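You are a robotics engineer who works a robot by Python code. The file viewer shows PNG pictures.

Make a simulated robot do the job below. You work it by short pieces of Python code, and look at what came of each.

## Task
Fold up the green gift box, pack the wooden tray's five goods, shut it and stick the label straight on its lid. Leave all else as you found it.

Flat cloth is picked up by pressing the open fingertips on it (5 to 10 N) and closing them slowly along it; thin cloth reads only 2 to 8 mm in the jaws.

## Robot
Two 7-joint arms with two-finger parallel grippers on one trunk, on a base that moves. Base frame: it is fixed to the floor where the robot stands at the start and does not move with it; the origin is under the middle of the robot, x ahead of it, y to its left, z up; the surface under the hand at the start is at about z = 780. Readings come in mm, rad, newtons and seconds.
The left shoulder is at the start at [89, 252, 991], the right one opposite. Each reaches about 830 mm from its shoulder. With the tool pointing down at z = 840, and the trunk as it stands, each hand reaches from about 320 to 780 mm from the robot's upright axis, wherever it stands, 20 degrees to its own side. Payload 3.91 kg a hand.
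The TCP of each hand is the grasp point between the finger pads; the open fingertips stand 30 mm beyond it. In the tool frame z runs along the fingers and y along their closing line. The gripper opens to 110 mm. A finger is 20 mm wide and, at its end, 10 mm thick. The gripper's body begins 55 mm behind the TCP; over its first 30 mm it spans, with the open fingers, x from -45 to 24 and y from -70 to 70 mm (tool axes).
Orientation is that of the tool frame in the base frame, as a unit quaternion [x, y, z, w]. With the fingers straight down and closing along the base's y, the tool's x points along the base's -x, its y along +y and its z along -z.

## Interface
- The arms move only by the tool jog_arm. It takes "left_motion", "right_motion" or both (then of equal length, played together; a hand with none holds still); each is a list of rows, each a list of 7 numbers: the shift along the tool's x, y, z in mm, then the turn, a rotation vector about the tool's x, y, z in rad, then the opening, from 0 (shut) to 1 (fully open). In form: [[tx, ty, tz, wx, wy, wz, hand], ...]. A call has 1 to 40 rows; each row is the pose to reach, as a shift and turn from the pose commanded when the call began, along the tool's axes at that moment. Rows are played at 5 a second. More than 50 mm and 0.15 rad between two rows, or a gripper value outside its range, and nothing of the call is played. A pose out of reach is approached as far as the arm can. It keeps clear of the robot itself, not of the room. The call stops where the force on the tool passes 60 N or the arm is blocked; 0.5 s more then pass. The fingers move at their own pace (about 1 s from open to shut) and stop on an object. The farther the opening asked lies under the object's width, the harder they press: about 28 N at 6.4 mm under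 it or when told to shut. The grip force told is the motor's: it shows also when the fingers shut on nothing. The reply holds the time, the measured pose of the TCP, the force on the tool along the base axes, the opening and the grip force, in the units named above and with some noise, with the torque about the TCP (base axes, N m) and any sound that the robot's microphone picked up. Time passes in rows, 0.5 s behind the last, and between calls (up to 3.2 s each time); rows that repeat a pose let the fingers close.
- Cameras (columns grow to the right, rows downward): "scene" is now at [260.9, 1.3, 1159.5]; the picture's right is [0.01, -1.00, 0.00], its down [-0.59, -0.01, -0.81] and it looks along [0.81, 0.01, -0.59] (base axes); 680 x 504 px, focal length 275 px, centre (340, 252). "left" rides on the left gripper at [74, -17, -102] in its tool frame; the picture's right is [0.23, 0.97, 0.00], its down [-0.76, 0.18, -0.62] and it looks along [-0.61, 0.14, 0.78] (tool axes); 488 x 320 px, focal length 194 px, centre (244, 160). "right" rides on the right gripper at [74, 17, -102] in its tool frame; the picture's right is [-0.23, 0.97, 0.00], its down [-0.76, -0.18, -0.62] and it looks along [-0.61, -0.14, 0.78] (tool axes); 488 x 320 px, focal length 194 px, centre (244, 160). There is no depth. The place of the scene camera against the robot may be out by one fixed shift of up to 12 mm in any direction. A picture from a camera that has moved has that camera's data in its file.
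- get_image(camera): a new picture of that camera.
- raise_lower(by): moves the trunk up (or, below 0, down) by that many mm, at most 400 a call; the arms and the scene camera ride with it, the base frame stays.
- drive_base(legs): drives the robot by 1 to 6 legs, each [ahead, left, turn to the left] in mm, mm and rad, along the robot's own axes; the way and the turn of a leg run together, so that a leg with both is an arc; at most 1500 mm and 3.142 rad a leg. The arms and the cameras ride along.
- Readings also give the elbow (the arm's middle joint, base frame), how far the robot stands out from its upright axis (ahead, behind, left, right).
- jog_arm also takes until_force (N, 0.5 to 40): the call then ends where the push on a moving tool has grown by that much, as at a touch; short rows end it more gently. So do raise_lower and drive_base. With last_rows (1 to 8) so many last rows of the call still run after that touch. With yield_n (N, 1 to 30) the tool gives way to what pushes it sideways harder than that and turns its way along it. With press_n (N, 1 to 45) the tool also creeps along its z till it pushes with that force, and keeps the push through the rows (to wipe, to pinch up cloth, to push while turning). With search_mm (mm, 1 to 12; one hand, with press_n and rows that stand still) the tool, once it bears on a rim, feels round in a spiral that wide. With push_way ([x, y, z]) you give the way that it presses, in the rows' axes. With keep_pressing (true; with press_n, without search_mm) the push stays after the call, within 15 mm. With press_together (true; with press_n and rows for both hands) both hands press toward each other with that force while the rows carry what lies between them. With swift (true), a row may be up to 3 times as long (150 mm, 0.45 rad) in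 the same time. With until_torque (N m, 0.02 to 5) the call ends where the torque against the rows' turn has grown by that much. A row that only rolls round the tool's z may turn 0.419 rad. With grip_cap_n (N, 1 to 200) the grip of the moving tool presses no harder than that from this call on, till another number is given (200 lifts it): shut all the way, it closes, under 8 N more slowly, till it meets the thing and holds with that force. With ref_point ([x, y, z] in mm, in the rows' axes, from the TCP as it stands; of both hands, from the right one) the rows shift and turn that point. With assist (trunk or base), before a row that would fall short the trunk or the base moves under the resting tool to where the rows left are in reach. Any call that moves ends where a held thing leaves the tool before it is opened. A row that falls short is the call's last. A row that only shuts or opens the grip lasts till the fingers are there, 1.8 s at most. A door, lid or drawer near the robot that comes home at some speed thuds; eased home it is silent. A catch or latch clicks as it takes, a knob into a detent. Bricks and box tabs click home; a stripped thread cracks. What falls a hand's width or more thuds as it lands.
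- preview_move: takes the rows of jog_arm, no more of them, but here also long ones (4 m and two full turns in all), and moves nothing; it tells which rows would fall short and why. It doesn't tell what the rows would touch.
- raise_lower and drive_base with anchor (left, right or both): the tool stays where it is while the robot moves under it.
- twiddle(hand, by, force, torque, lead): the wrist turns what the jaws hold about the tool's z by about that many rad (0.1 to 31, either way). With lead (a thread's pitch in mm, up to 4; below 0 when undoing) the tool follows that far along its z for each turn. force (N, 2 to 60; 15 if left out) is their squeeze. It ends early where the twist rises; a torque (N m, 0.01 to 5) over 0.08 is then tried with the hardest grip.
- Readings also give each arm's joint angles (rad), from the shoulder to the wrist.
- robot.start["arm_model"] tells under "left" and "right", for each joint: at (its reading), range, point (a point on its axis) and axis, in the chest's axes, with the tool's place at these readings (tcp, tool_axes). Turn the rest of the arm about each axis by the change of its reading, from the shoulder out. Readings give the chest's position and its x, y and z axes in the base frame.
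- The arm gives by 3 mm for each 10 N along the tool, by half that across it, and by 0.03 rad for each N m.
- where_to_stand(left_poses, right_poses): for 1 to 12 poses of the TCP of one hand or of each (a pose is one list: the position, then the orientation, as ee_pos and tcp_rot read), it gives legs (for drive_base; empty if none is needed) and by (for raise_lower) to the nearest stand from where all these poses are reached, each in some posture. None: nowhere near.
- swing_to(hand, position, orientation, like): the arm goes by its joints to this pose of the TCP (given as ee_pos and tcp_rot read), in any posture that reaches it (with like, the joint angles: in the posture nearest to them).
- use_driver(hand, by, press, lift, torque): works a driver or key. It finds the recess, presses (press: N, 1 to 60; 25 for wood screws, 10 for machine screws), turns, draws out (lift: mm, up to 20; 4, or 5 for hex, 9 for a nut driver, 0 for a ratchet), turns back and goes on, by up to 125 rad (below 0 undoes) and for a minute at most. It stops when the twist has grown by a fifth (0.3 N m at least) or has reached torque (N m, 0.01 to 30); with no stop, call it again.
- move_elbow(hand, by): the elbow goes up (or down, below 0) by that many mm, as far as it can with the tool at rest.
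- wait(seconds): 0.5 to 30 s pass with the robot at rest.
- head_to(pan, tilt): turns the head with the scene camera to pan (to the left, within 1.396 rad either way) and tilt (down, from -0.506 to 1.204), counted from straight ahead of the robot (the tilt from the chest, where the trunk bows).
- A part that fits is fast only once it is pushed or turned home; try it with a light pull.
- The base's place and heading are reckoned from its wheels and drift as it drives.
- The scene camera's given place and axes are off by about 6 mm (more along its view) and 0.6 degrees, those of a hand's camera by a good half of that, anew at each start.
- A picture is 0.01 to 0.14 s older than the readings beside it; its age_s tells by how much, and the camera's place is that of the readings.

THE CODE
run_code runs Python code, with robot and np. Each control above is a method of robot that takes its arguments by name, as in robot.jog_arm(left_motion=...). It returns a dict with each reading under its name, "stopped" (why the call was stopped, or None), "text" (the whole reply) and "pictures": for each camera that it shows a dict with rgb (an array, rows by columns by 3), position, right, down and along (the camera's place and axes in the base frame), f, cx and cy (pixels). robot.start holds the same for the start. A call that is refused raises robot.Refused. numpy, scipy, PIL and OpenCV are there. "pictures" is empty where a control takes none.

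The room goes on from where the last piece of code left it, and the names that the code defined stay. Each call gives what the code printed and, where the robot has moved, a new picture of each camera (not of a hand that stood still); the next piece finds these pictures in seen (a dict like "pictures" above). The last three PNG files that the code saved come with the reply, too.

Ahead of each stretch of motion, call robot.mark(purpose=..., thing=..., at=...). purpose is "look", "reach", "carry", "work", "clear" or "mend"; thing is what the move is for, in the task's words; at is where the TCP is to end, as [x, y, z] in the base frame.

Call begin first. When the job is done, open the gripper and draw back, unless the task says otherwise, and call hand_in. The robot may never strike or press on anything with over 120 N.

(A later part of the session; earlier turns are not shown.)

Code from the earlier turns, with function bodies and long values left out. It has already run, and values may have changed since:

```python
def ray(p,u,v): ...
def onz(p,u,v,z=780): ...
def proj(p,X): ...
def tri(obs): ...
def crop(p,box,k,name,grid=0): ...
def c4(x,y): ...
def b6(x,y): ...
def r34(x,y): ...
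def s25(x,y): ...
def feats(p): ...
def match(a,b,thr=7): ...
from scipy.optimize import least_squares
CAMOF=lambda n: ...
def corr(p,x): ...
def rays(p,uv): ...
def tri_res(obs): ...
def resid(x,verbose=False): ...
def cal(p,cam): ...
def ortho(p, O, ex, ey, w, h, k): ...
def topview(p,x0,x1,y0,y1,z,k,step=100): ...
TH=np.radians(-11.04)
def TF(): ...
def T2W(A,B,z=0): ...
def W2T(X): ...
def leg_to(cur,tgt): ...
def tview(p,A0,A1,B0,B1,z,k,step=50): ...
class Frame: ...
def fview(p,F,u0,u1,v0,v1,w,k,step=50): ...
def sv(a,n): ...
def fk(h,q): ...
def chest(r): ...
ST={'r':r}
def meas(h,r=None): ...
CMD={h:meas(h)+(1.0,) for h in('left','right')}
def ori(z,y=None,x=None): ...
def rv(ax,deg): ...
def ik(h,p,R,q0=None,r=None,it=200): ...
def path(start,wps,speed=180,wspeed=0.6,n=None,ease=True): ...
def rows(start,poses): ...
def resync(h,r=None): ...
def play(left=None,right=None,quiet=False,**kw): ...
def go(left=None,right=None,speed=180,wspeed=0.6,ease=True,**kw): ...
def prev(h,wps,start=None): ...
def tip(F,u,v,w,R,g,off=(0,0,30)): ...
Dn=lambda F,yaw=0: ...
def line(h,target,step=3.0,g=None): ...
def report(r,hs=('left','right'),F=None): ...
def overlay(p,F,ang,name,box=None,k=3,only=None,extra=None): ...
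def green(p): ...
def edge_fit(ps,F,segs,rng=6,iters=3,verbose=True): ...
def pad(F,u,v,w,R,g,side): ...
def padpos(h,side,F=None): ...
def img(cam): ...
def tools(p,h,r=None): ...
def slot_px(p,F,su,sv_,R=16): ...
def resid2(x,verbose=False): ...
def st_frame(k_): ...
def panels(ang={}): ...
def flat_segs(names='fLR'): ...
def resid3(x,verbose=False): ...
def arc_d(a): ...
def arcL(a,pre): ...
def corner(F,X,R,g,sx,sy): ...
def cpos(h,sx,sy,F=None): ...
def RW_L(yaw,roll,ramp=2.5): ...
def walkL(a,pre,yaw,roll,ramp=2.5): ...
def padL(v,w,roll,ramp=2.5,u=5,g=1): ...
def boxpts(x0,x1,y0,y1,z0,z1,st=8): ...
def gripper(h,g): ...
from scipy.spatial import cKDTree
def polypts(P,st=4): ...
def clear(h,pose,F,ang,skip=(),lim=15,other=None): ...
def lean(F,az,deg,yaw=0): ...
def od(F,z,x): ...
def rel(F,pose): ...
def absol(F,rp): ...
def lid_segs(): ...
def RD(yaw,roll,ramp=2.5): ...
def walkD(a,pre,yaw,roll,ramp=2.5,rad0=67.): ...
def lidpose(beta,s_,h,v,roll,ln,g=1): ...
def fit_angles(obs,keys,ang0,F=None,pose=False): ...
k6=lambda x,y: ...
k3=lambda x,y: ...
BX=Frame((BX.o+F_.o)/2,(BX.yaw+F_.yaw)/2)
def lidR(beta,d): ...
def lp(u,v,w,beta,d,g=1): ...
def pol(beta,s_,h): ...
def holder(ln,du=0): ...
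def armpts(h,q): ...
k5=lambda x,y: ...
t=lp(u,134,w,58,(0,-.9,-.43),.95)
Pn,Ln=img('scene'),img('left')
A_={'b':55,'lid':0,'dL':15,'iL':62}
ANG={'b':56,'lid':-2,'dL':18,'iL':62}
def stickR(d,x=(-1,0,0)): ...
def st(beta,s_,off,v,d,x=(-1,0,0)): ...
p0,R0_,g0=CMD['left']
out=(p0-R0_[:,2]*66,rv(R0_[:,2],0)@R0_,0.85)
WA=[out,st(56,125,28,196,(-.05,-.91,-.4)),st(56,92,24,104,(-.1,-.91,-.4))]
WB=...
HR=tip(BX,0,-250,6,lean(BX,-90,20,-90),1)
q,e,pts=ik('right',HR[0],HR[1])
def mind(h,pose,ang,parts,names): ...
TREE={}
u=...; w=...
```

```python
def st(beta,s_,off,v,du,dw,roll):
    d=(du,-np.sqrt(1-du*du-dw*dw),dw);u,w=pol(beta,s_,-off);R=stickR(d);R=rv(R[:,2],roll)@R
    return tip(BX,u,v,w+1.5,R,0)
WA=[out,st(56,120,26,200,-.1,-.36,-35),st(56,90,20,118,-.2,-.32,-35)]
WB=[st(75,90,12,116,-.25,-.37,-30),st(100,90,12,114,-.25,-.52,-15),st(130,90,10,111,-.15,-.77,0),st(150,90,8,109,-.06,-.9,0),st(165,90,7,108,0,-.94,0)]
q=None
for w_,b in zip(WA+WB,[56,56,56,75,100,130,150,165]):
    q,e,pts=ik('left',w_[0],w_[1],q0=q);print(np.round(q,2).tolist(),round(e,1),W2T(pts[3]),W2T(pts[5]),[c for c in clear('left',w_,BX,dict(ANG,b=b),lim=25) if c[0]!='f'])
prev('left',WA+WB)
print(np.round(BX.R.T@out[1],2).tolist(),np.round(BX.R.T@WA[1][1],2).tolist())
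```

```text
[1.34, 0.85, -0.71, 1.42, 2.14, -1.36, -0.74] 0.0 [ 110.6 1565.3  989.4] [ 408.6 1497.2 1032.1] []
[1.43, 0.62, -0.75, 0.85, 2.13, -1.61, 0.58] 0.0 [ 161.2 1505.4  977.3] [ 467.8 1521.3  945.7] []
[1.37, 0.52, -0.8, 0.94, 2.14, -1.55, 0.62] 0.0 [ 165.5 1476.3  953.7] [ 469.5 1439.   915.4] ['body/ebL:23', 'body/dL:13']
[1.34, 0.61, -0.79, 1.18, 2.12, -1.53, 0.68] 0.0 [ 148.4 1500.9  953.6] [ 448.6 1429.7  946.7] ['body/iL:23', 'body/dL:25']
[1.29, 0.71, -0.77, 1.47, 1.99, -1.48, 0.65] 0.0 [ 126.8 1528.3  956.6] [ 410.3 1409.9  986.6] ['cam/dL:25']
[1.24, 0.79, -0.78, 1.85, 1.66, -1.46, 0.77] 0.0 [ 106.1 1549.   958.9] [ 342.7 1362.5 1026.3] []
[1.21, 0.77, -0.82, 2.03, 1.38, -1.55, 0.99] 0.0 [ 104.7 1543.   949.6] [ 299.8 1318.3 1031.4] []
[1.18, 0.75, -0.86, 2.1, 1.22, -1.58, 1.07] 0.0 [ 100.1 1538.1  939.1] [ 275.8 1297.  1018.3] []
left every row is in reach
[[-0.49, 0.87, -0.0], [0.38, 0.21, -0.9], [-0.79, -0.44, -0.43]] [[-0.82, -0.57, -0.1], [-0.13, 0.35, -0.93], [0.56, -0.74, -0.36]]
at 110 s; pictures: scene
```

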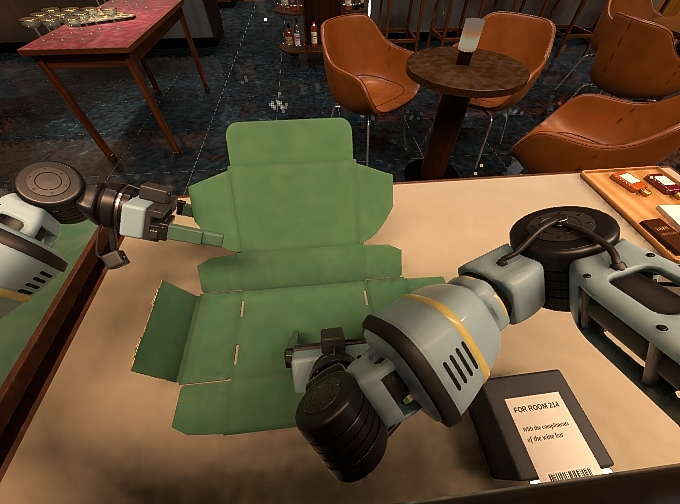

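```python
p0,R0_,g0=CMD['left']
WA=[(p0-R0_[:,2]*88,R0_,0.9),st(56,118,30,212,-.1,-.36,-35),st(56,90,21,118,-.2,-.32,-35)]
pl_=path(CMD['left'],WA,speed=150,wspeed=0.65)
print(len(pl_),[round(mind('left',x,ANG,['f+','f-','body','cam'],['dL','lid','ebL','b','iL'])[0]) for x in pl_])
resync('right');pR,RR_,_=CMD['right']
HRh=tip(BX,0,-250,12,lean(BX,-90,20,-90),1)
WR=[(meas('right')[0]+[0,0,25],RR_,1),tip(BX,-25,-150,55,lean(BX,215,25,-45),1),tip(BX,0,-250,25,HRh[1],1)]
pr2=path(CMD['right'],WR,speed=150,wspeed=0.65);print(len(pr2),[round(mind('right',x,ANG,['f+','f-','body','cam'],['dR','lid','ebR','b'])[0]) for x in pr2])
robot.mark(purpose="reach",thing="back wall and right flap of the green gift box",at=list(WA[-1][0]))
r=go(left=WA,right=WR,speed=150,wspeed=0.65)
```

```text
22 [23, 23, 24, 33, 36, 38, 41, 43, 33, 23, 17, 20, 23, 29, 37, 44, 50, 50, 38, 27, 19, 11]
19 [101, 107, 108, 109, 109, 108, 106, 103, 99, 94, 87, 79, 70, 61, 52, 49, 46, 46, 51]
  !! off right 5.0 0.037
 left: tcp[153.8 146.3  74.6] tip[148.  118.5  65. ] F[-0.4 -0.4  1.3] T[0.01, 0.0, 0.02] w0.0 g21.0 q[1.45, 0.6, -1.02, 0.98, 2.32, -1.45, 0.57] elbT[ 170.7 1495.6  972.4]
 right: tcp[   0.9 -261.3   48.4] tip[  -0.2 -251.    20.2] F[-0.4  0.6 -0.5] T[-0.02, -0.01, -0.01] w109.7 g0.0 q[1.73, 1.06, -1.55, 2.04, -1.59, 1.14, -0.66] elbT[ 111.   548.1 1067. ]
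at 115 s; pictures: scene, right, left
```

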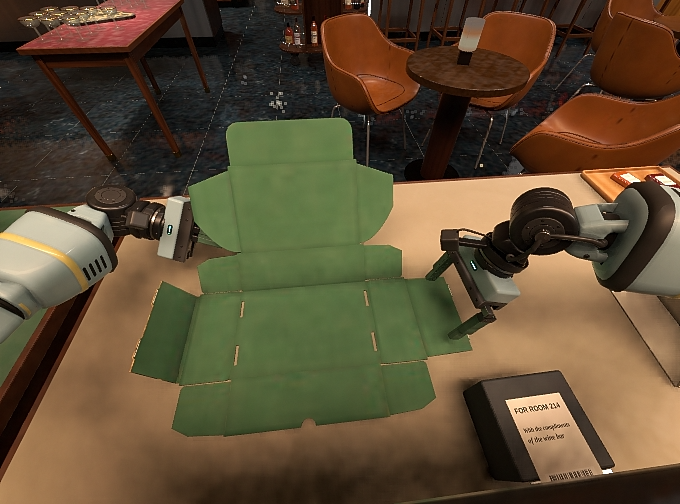

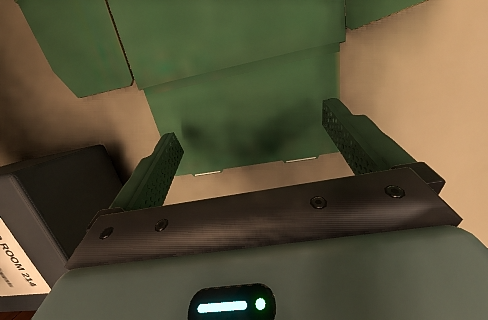

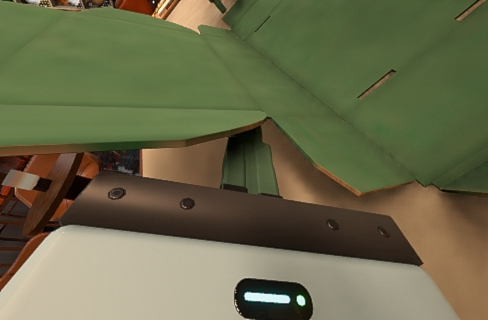

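```python
Pn=cal(seen['scene'],'scene')
def slotfit(ps,F):
    A=[];b=[]
    for p_ in ps:
        for su in(-1,1):
            for sv_ in(-1,1):
                uv=slot_px(p_,F,su,sv_)
                if uv is not None:
                    X=np.array([su*42,sv_*118.2,3]);e=F.inv(onz(p_,*uv,783))-X
                    print('  slot',su,sv_,e[:2]);A+=[[1,0,-X[1]],[0,1,X[0]]];b+=[e[0],e[1]]
    x=least_squares(lambda x:np.r_[np.array(A)@x-b,x*[.01,.01,3]],np.zeros(3),loss='soft_l1').x
    F=Frame(F.p(x[0],x[1]),F.yaw+x[2]);print('slotfit',x[:2],round(np.degrees(x[2]),2),W2T(F.o),round(np.degrees(F.yaw-TH),2));return F
F1=slotfit([Pn],BX);F2=edge_fit([Pn],BX,flat_segs('f'))
BX=F1
HR=tip(BX,0,-250,6.5,lean(BX,-90,20,-90),1)
robot.mark(purpose="work",thing="right flap of the green gift box",at=list(HR[0]))
r=go(right=[HR],speed=60,quiet=True)
def press(h,n,rows_=4):
    return play(**{h:[CMD[h]]*rows_},press_n=n,push_way=list(CMD[h][1].T@np.array([0,0,-1.])),keep_pressing=True)
r=press('right',40)
WB=[st(75,90,12,116,-.25,-.37,-30),st(100,90,12,114,-.25,-.52,-15),st(130,90,10,111,-.15,-.77,0),st(150,90,8,109,-.06,-.9,0)]
robot.mark(purpose="work",thing="back wall of the green gift box",at=list(WB[-1][0]))
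r=go(left=WB,speed=90,wspeed=0.5)
Pn=img('scene');overlay(Pn,BX,dict(ANG,b=150,lid=3),'a.png',(100,230,480,500),4,only=['lid','tuck','dR','dL','b'])
```

```text
slot -1 -1 [-2.7 -1.2]
  slot -1 1 [-3.6 -0.8]
  slot 1 -1 [-2.6 -1. ]
  slot 1 1 [-2.4 -0.7]
slotfit [-2.9 -0.9] 0.09 [ 281.3 1113.1  780. ] 1.06
fit 35 rms 0.45 T [ 278.9 1113.1  780. ] yaw 0.96
 right: tcp[  -0.5 -259.1   34. ] tip[  -0.5 -248.8    5.8] F[-6.2 -3.5 39.9] T[-0.1, 0.31, -0.04] w110.0 g0.0 q[1.69, 1.07, -1.56, 2.05, -1.66, 1.09, -0.63] elbT[ 106.   546.3 1058.2]
  >> ['left_mean force: [0.09, -0.28, 0.3]', 'right_mean force: [-4.47, -1.88, 26.48]', 'right_still pressing with: 40']
 left: tcp[  9.9 126.7  88.1] tip[  8.6 113.6  61.1] F[5.8 5.  9.3] T[0.06, -0.07, -0.05] w0.0 g21.1 q[1.54, 0.92, -1.22, 2.06, 1.52, -1.28, 1.04] elbT[ 122.7 1573.  1022.3]
  >> ['right_still pressing with: 40']
at 120 s; pictures: scene, right, left, a.png
```

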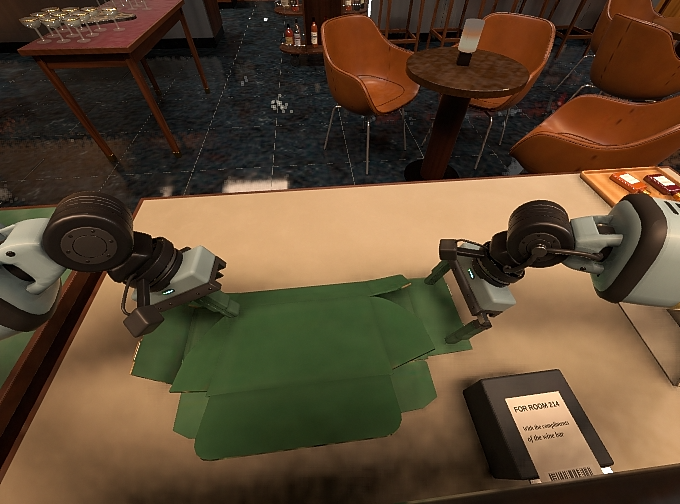

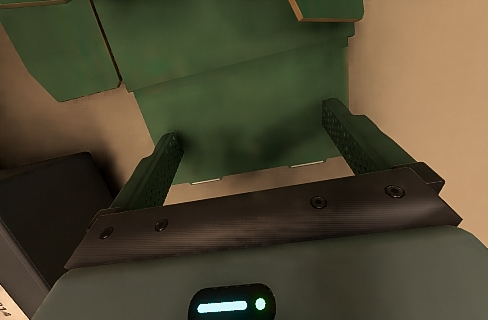

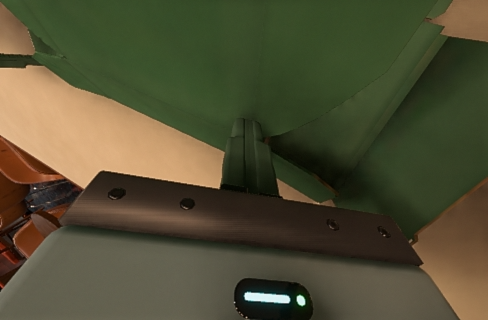

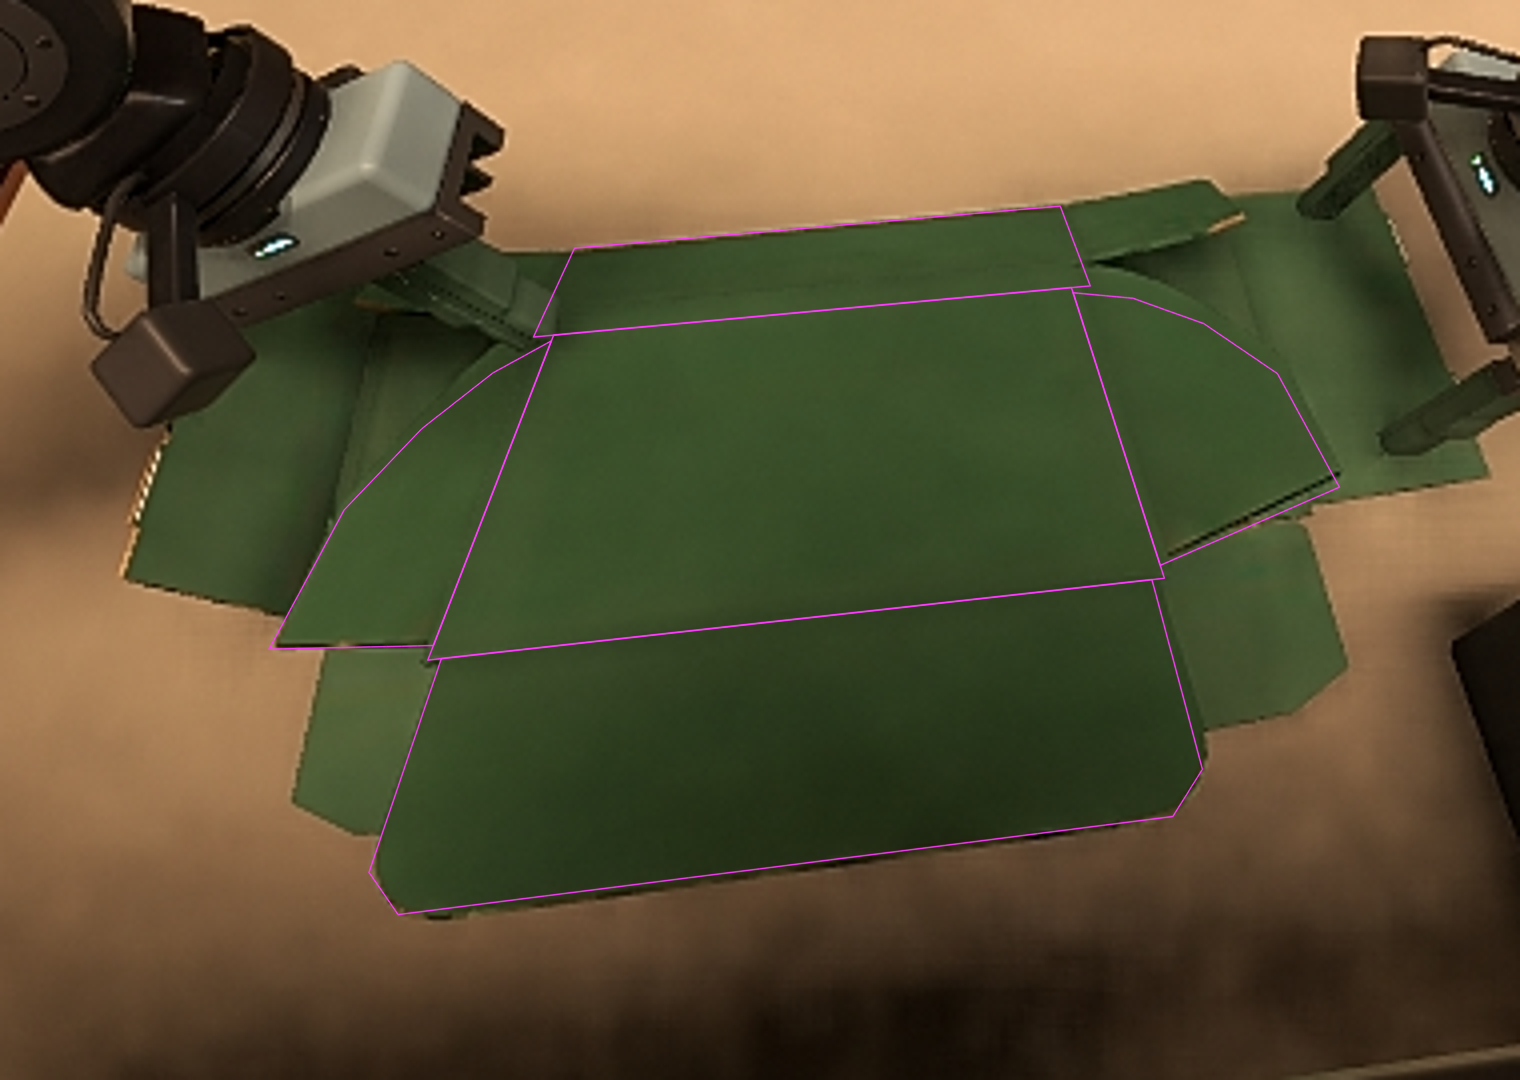

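```python
Pn,Ln,Rn=cal(seen['scene'],'scene'),cal(seen['left'],'left'),cal(seen['right'],'right')
k4=lambda x,y:(100+x/4-.5,230+y/4-.5)
obs=[(Pn,'dL',4,k4(277,643)),(Pn,'dR',4,k4(1338,472)),(Pn,'lid',2,k4(426,660)),(Pn,'b',1,k4(1086,263)),(Pn,'ebR',2,k4(1244,214)),(Pn,'ebR',1,k4(1210,181)),(Pn,'ebR',3,k4(1208,231)),(Rn,'ebR',3,(300,20)),(Rn,'ebR',2,(362,19))]
A_,F_=fit_angles(obs[:7],['b','lid','dL','dR','ebR'],dict(ANG,b=140,lid=15))
overlay(Pn,BX,A_,'a.png',(330,255,450,345),10)
overlay(Rn,BX,A_,'b.png',(200,0,420,110),6)
crop(Ln,(230,60,430,220),6,'c.png')
```

```text
{'b': 141.3, 'lid': 16.6, 'dL': 20.1, 'dR': -3.9, 'ebR': -6.6} res [ 0.2 -0.3 -0.  -0.   1.2 -0.5  0.8 -0.2 -0.2  0.2 -0.7 -0.6 -1.8  0.9]
at 120 s; pictures: a.png, b.png, c.png
```

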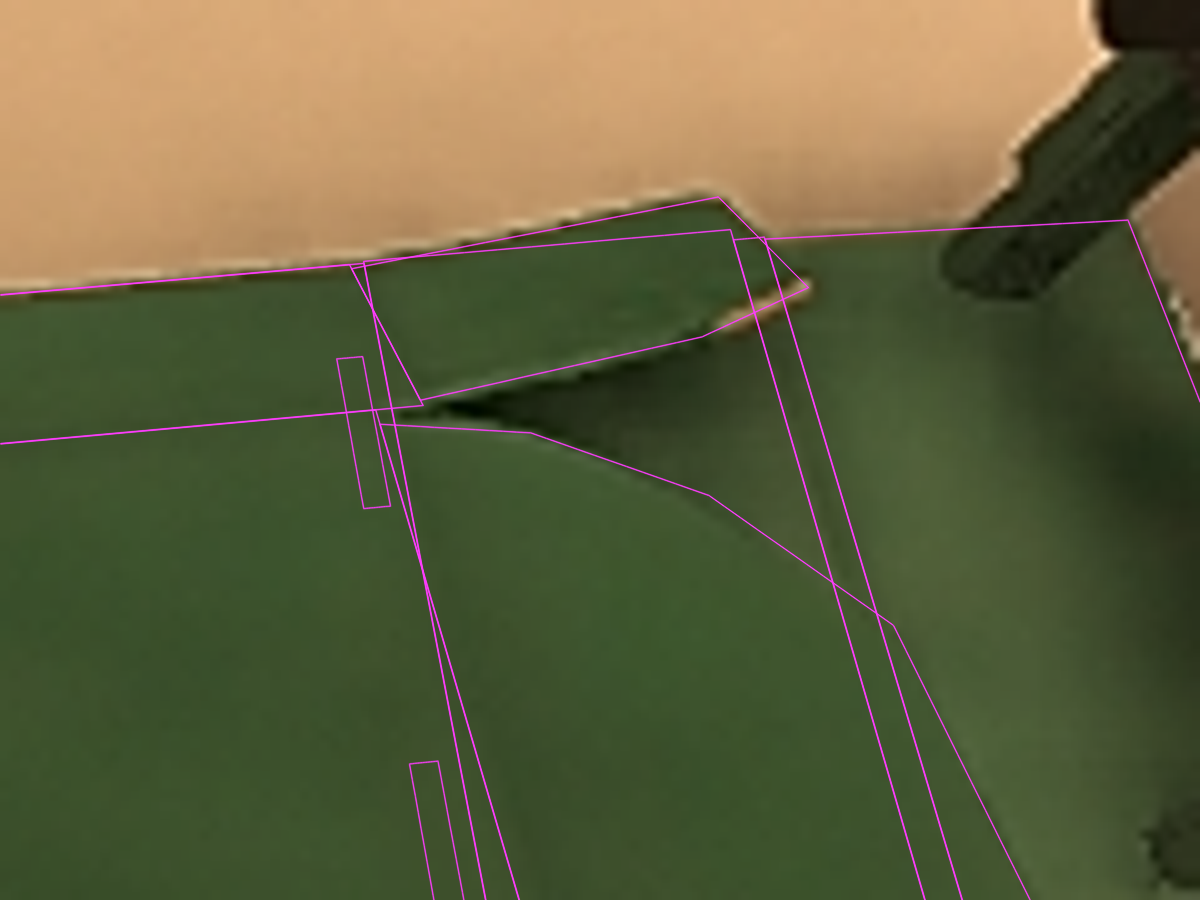

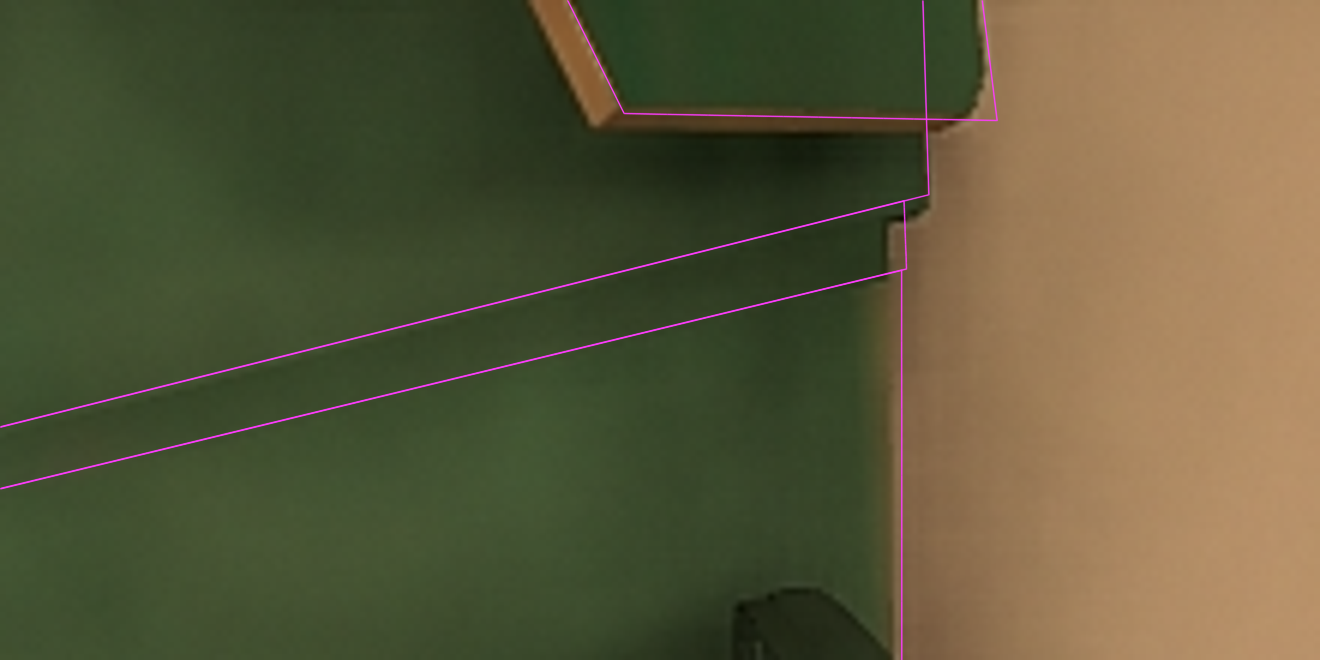

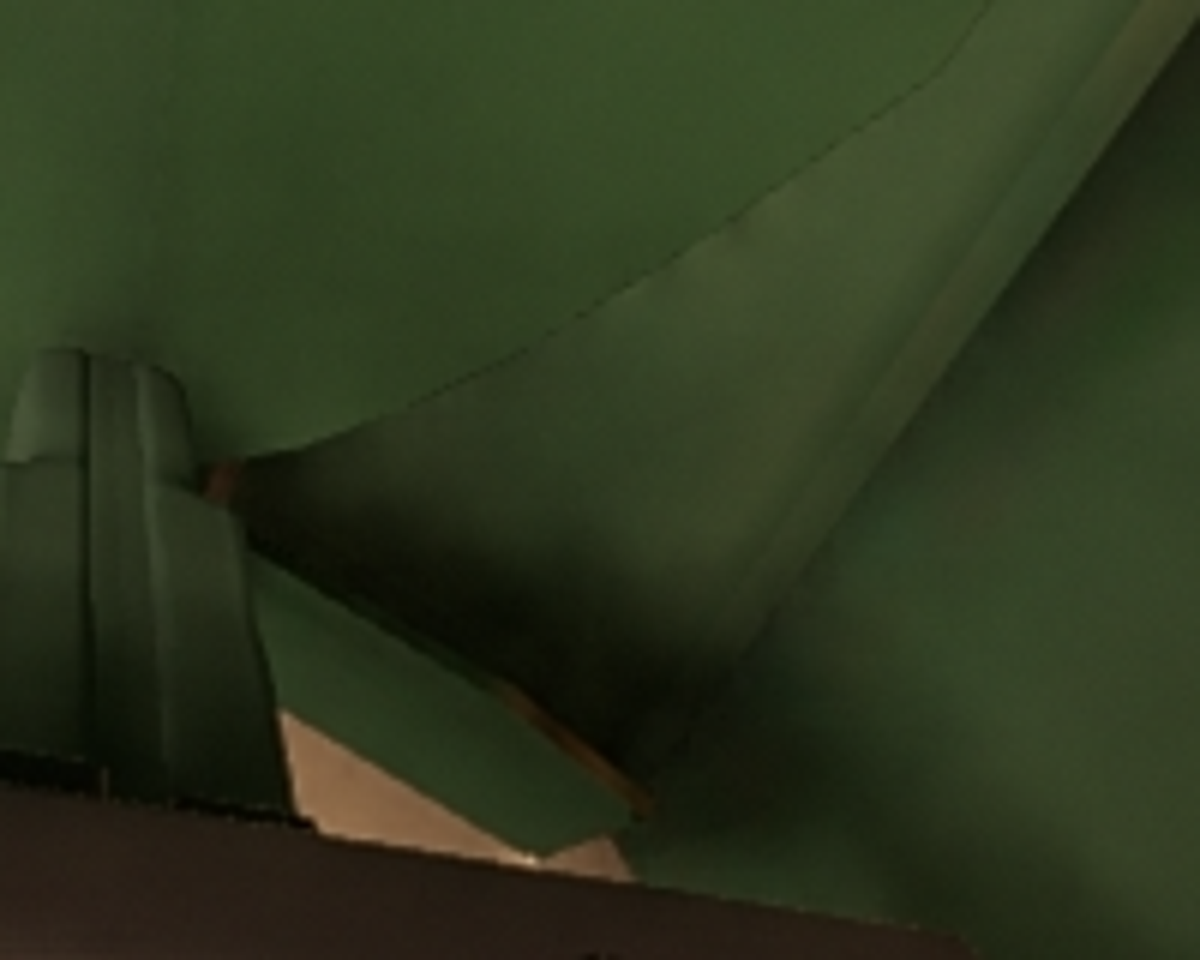

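```python
p0,R0_,g0=CMD['left'];pm=meas('left')[0]
print(BX.inv(p0),BX.inv(pm))
t=(pm+BX.d(3.5,0.5,5),R0_,0)
r=go(left=[t],speed=30)
for i in range(4):
    r=robot.wait(seconds=1.5);ST['r']=r
    print(r['clock'],np.round(BX.R.T@np.array(r['left_mean force']),2).tolist(),BX.inv(meas('left')[0]))
Pn=img('scene');overlay(Pn,BX,dict(ANG,b=139,lid=5),'a.png',(100,230,480,500),4,only=['lid','tuck','dR','dL','b','ebR'])
```

```text
[  7.9 122.   80.4] [  9.9 126.7  88.1]
  !! off left 3.3 0.007
 left: tcp[ 11.4 127.2  95.7] tip[  9.8 114.2  68.7] F[ 0.9 -1.2  1.6] T[0.03, 0.02, 0.0] w0.0 g21.4 q[1.55, 0.92, -1.21, 2.05, 1.55, -1.3, 1.03] elbT[ 123.6 1573.5 1025. ]
  >> ['right_still pressing with: 40']
124.5 [1.03, -0.95, 1.87] [ 11.5 127.3  95.7]
126.0 [0.74, -0.77, 1.82] [ 11.5 127.3  95.8]
127.5 [0.92, -0.74, 2.08] [ 11.5 127.3  95.8]
129.0 [0.86, -0.84, 1.96] [ 11.5 127.3  95.8]
at 129 s; pictures: scene, left, a.png
```

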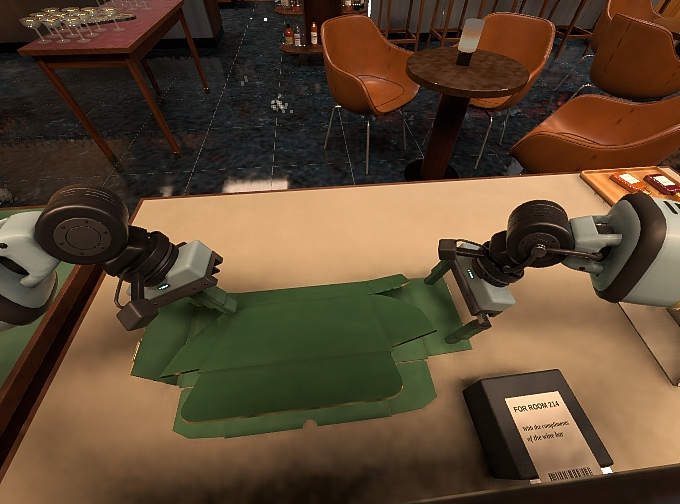

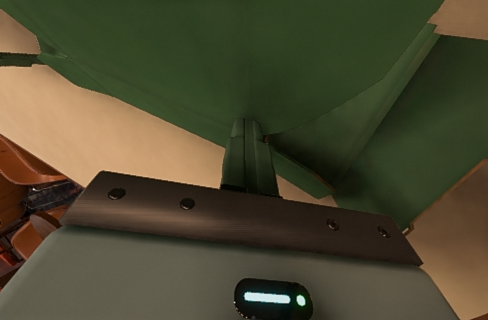

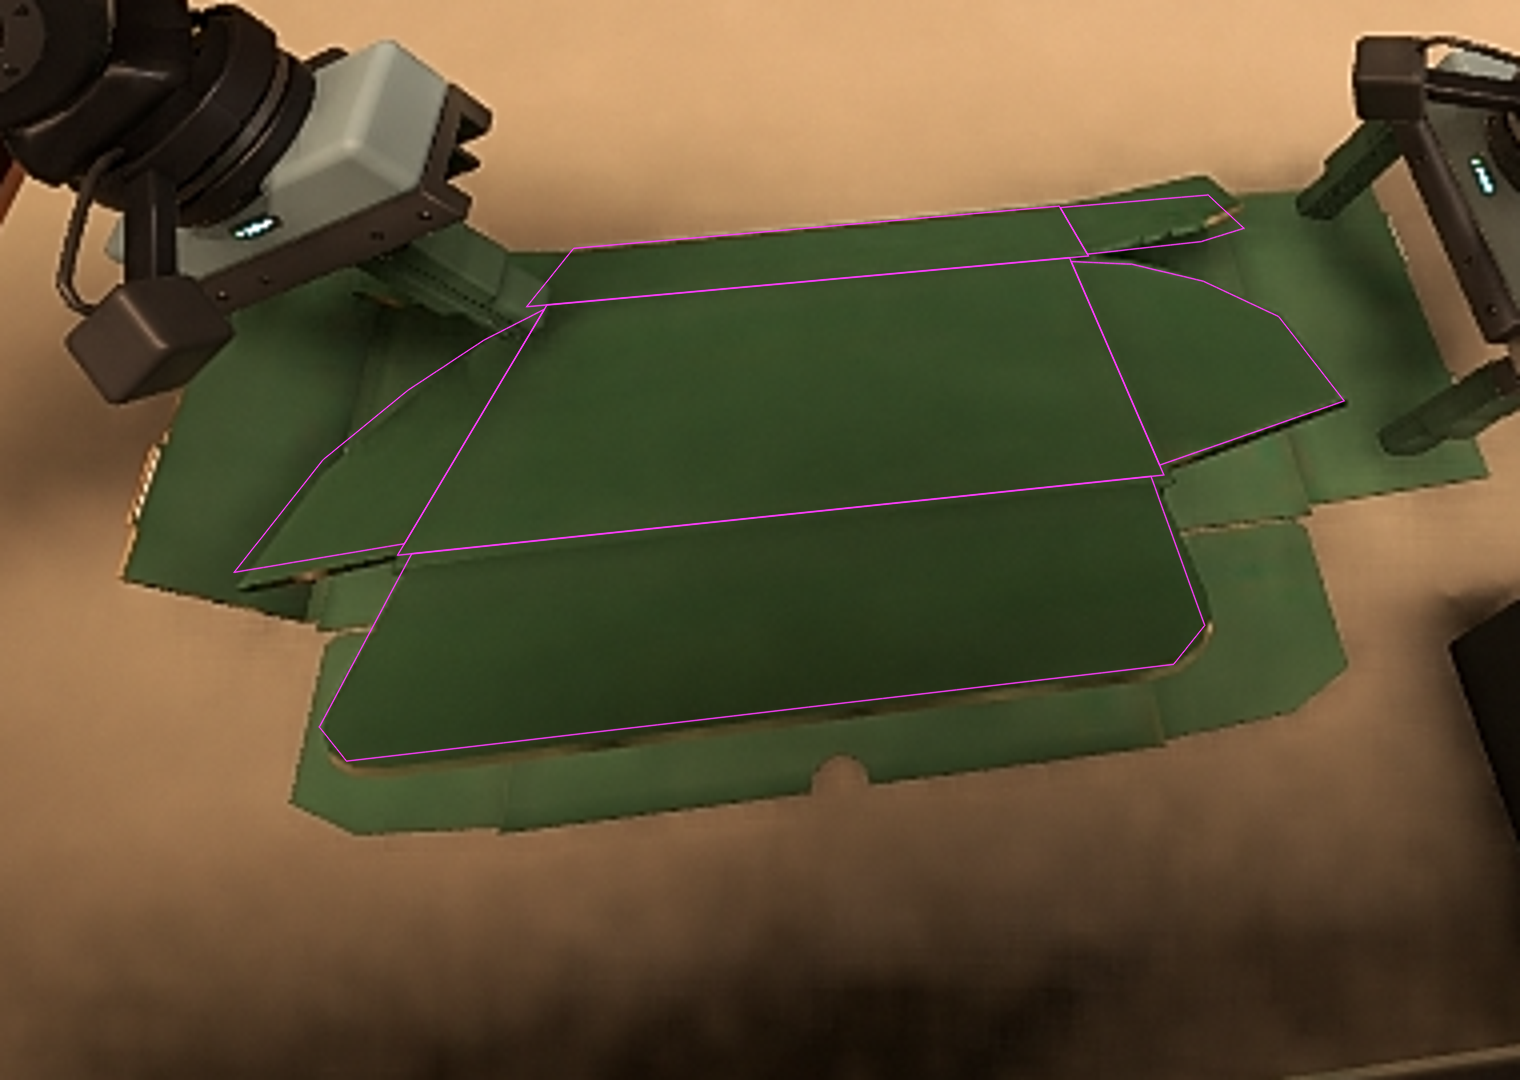

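```python
def RF(yaw,roll,ramp=2.5): return rv(BX.d(0,0,1),yaw)@rv(BX.d(1,0,0),-roll)@rv(BX.d(0,1,0),-ramp)@Dn(BX,-90)
for yaw,roll in((6,0),(6,25),(-3,25)):
    t=corner(BX,(-162,-100,0),RF(yaw,roll),1,-1,-1);print([BX.inv(t[0]+t[1]@[sx*9.5,-55,30]) for sx in(-1,1)])
WB=[st(120,90,11,113,-.18,-.7,-5),st(95,90,14,120,-.22,-.52,-15),st(72,95,20,150,-.2,-.4,-28),st(68,115,24,212,-.1,-.42,-25)]
robot.mark(purpose="clear",thing="back wall of the green gift box",at=list(WB[-1][0]))
print([round(mind('left',x,dict(ANG,b=b),['body','cam'],['dL','lid','ebL','b','iL'])[0]) for x,b in zip(WB,(120,95,70,66))])
r=go(left=WB,speed=130,wspeed=0.65)
Pn=img('scene');overlay(Pn,BX,dict(ANG,b=65),'a.png',(130,100,480,330),4)
```

```text
[array([-162., -100.,    0.]), array([-164. ,  -81.1,    0. ])]
[array([-162., -100.,    0.]), array([-163.8,  -82.9,   -8. ])]
[array([-162., -100.,    0.]), array([-161.1,  -82.8,   -8. ])]
[31, 25, 26, 80]
 left: tcp[147.9 240.  112.1] tip[144.8 212.9  99.7] F[0.4 0.1 0.3] T[-0.0, 0.01, 0.02] w0.0 g21.2 q[1.46, 0.81, -0.97, 1.1, 2.3, -1.48, 0.46] elbT[ 135.9 1554.8  998. ]
  >> ['right_still pressing with: 40']
at 132 s; pictures: scene, left, a.png
```

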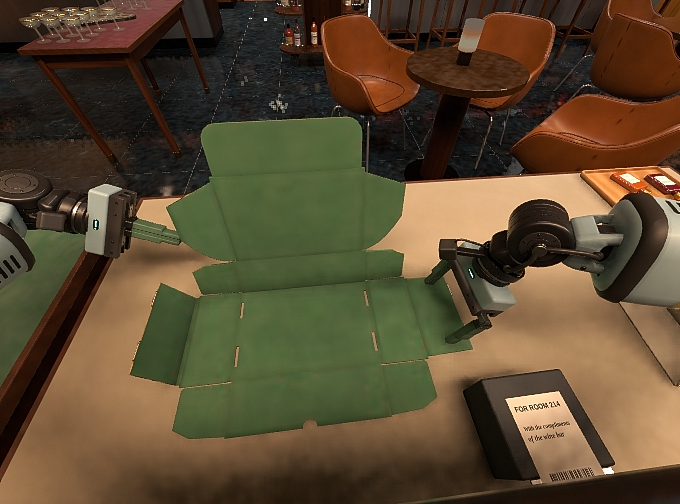

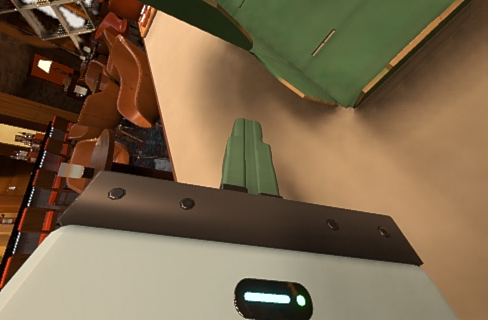

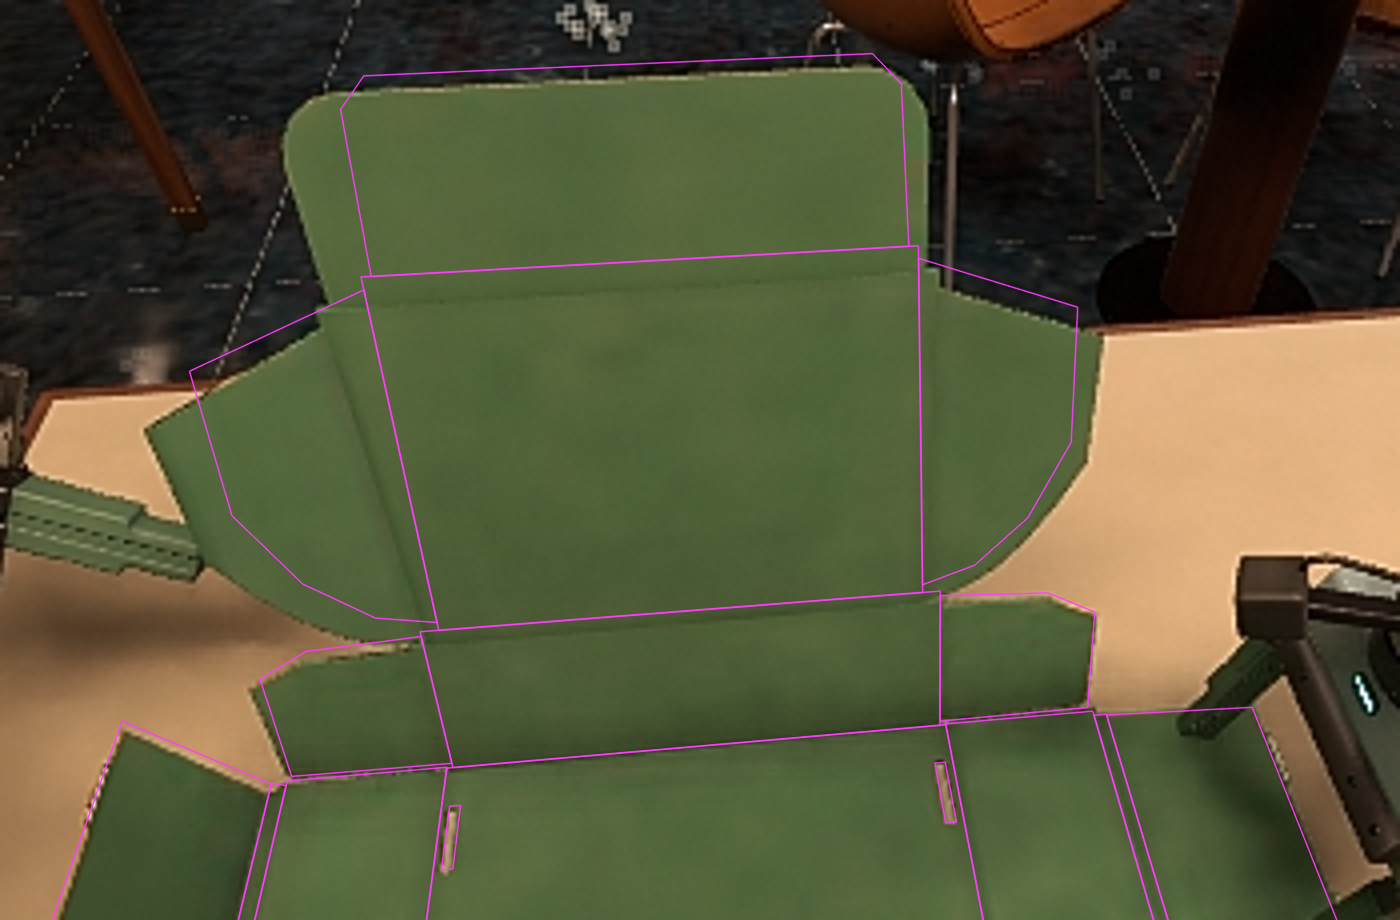

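```python
import inspect
ps=img('scene'); pl=img('left'); pr=img('right')
print(BX.o,BX.yaw, W2T(BX.o))
print(meas('left')); print(meas('right'))
print(CMD)
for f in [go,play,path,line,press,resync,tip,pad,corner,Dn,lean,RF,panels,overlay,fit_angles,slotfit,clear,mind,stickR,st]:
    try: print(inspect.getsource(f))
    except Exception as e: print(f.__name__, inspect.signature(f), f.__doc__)
crop(ps,(120,150,620,504),3,'s.png',False)
```

```text
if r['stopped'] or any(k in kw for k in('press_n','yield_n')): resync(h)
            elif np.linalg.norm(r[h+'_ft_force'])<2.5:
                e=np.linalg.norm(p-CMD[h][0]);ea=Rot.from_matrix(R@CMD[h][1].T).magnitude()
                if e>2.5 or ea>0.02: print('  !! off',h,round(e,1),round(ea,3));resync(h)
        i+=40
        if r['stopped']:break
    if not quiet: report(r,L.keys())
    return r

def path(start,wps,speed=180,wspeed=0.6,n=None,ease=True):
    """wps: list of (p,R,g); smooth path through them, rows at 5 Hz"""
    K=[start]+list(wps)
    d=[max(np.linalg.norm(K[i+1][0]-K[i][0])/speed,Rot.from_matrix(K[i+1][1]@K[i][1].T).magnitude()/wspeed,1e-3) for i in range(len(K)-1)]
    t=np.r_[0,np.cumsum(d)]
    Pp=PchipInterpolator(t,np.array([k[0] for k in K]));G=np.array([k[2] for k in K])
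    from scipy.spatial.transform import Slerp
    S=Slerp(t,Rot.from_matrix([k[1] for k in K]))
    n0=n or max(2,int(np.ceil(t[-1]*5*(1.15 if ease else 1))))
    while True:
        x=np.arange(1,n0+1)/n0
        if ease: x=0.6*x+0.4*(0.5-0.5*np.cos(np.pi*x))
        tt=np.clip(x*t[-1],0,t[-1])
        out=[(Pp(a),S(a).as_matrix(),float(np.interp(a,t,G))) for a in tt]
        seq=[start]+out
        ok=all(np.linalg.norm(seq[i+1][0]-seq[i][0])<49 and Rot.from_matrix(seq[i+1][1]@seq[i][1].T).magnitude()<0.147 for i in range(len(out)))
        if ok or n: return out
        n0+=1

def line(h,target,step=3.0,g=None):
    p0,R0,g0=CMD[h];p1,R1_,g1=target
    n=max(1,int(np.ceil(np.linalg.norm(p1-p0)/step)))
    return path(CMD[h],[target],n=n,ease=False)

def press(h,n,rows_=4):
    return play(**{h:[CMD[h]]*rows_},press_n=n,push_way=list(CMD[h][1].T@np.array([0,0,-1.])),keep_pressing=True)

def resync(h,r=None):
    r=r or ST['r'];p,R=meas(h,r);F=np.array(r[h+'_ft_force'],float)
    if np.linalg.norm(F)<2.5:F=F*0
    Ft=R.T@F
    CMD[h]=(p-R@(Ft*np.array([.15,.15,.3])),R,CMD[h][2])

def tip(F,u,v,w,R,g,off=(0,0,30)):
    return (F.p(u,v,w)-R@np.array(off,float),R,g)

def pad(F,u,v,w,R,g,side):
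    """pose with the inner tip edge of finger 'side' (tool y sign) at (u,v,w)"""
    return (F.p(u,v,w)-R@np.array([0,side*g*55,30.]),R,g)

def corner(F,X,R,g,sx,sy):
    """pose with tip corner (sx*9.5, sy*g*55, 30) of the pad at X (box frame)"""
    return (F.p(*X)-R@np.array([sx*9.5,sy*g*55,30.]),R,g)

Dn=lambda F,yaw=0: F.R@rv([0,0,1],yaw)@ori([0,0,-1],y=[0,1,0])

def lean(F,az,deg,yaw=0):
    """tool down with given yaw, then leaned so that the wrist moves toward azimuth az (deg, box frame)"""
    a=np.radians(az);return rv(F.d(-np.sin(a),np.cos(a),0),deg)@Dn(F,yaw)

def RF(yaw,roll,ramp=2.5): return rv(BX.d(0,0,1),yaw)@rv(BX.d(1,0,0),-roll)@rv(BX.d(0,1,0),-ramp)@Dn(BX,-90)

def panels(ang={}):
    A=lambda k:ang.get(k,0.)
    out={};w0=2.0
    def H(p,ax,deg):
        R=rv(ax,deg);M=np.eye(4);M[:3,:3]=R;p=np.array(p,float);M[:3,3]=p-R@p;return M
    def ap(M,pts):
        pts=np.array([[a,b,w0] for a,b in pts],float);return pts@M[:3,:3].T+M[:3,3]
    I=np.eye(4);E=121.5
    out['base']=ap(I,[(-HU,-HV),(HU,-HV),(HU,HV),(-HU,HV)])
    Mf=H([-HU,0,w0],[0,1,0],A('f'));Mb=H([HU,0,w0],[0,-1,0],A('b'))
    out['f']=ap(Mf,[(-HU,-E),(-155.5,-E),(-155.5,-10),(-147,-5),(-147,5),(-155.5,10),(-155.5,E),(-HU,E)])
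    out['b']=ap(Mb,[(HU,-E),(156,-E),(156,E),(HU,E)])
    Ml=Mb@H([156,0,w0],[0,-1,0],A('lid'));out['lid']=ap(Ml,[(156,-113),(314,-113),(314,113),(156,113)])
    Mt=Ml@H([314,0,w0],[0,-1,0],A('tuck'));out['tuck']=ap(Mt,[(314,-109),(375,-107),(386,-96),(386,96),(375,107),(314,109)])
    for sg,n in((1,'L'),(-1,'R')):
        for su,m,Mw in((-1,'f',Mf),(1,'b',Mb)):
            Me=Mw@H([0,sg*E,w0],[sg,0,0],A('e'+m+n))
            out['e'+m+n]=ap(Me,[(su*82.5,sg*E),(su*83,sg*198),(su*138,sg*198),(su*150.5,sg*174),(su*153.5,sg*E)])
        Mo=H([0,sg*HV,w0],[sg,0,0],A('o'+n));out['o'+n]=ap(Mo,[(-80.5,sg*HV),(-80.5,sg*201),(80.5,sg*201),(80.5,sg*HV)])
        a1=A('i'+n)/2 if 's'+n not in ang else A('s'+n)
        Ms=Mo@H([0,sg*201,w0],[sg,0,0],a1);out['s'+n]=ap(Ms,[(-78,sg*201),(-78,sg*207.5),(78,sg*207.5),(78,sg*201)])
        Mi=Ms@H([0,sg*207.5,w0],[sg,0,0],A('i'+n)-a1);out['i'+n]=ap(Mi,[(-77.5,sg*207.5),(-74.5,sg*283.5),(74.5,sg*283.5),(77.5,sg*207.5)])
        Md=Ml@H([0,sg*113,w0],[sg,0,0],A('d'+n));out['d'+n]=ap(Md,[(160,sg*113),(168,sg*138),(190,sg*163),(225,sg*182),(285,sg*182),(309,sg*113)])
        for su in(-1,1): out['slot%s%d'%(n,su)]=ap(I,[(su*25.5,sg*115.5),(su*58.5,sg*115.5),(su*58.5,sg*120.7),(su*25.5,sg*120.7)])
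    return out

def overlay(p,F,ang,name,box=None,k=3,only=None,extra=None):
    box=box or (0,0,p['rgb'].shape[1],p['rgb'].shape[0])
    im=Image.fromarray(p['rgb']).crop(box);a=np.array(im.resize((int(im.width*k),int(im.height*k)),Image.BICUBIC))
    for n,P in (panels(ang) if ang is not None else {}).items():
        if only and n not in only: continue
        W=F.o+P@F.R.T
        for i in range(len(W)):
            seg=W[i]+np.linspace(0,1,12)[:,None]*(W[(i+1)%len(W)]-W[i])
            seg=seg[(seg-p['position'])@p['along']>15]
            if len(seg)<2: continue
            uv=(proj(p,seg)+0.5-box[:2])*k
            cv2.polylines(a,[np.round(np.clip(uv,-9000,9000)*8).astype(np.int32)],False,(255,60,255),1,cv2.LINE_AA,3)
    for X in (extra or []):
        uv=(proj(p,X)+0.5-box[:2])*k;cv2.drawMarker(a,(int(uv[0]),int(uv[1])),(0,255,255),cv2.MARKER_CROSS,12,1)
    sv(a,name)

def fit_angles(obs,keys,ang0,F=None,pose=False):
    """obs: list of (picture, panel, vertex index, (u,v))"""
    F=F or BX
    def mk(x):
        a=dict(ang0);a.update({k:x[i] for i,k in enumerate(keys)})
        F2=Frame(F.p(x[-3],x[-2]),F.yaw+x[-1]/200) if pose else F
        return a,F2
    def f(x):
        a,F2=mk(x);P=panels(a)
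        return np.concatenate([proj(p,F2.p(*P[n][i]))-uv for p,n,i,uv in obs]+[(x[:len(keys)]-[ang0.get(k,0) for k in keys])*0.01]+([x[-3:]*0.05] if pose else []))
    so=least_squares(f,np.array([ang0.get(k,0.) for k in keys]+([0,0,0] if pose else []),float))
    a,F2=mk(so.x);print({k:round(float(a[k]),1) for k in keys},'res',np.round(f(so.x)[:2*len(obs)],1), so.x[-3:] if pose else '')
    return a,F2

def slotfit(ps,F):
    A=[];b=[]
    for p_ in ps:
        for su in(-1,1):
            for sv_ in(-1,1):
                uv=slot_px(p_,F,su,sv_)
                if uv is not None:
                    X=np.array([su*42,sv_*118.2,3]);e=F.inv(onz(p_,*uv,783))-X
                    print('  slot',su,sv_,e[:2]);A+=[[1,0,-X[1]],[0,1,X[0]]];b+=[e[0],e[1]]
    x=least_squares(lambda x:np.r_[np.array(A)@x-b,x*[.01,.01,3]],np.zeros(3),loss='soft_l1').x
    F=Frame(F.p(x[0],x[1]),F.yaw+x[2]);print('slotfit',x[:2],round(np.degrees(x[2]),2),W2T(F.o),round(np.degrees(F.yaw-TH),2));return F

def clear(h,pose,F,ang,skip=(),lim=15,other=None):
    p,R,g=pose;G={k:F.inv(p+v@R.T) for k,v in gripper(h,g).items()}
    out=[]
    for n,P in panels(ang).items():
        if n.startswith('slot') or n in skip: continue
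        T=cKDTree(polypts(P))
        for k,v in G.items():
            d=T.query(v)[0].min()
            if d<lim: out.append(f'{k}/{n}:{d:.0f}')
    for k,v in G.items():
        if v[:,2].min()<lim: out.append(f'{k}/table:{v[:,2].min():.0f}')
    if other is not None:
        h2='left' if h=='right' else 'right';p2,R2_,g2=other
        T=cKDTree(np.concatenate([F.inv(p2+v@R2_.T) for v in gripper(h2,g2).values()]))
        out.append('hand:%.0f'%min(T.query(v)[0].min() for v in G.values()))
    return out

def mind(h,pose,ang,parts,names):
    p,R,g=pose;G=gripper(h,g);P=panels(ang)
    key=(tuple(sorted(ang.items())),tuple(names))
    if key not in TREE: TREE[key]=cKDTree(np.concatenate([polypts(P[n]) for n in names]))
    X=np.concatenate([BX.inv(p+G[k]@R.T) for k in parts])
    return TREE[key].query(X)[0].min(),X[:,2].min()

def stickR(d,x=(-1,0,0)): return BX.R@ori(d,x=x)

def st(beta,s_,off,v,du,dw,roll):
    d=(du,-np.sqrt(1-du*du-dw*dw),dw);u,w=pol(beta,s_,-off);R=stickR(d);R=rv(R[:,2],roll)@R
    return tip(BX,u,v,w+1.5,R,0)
at 132 s; pictures: s.png
```

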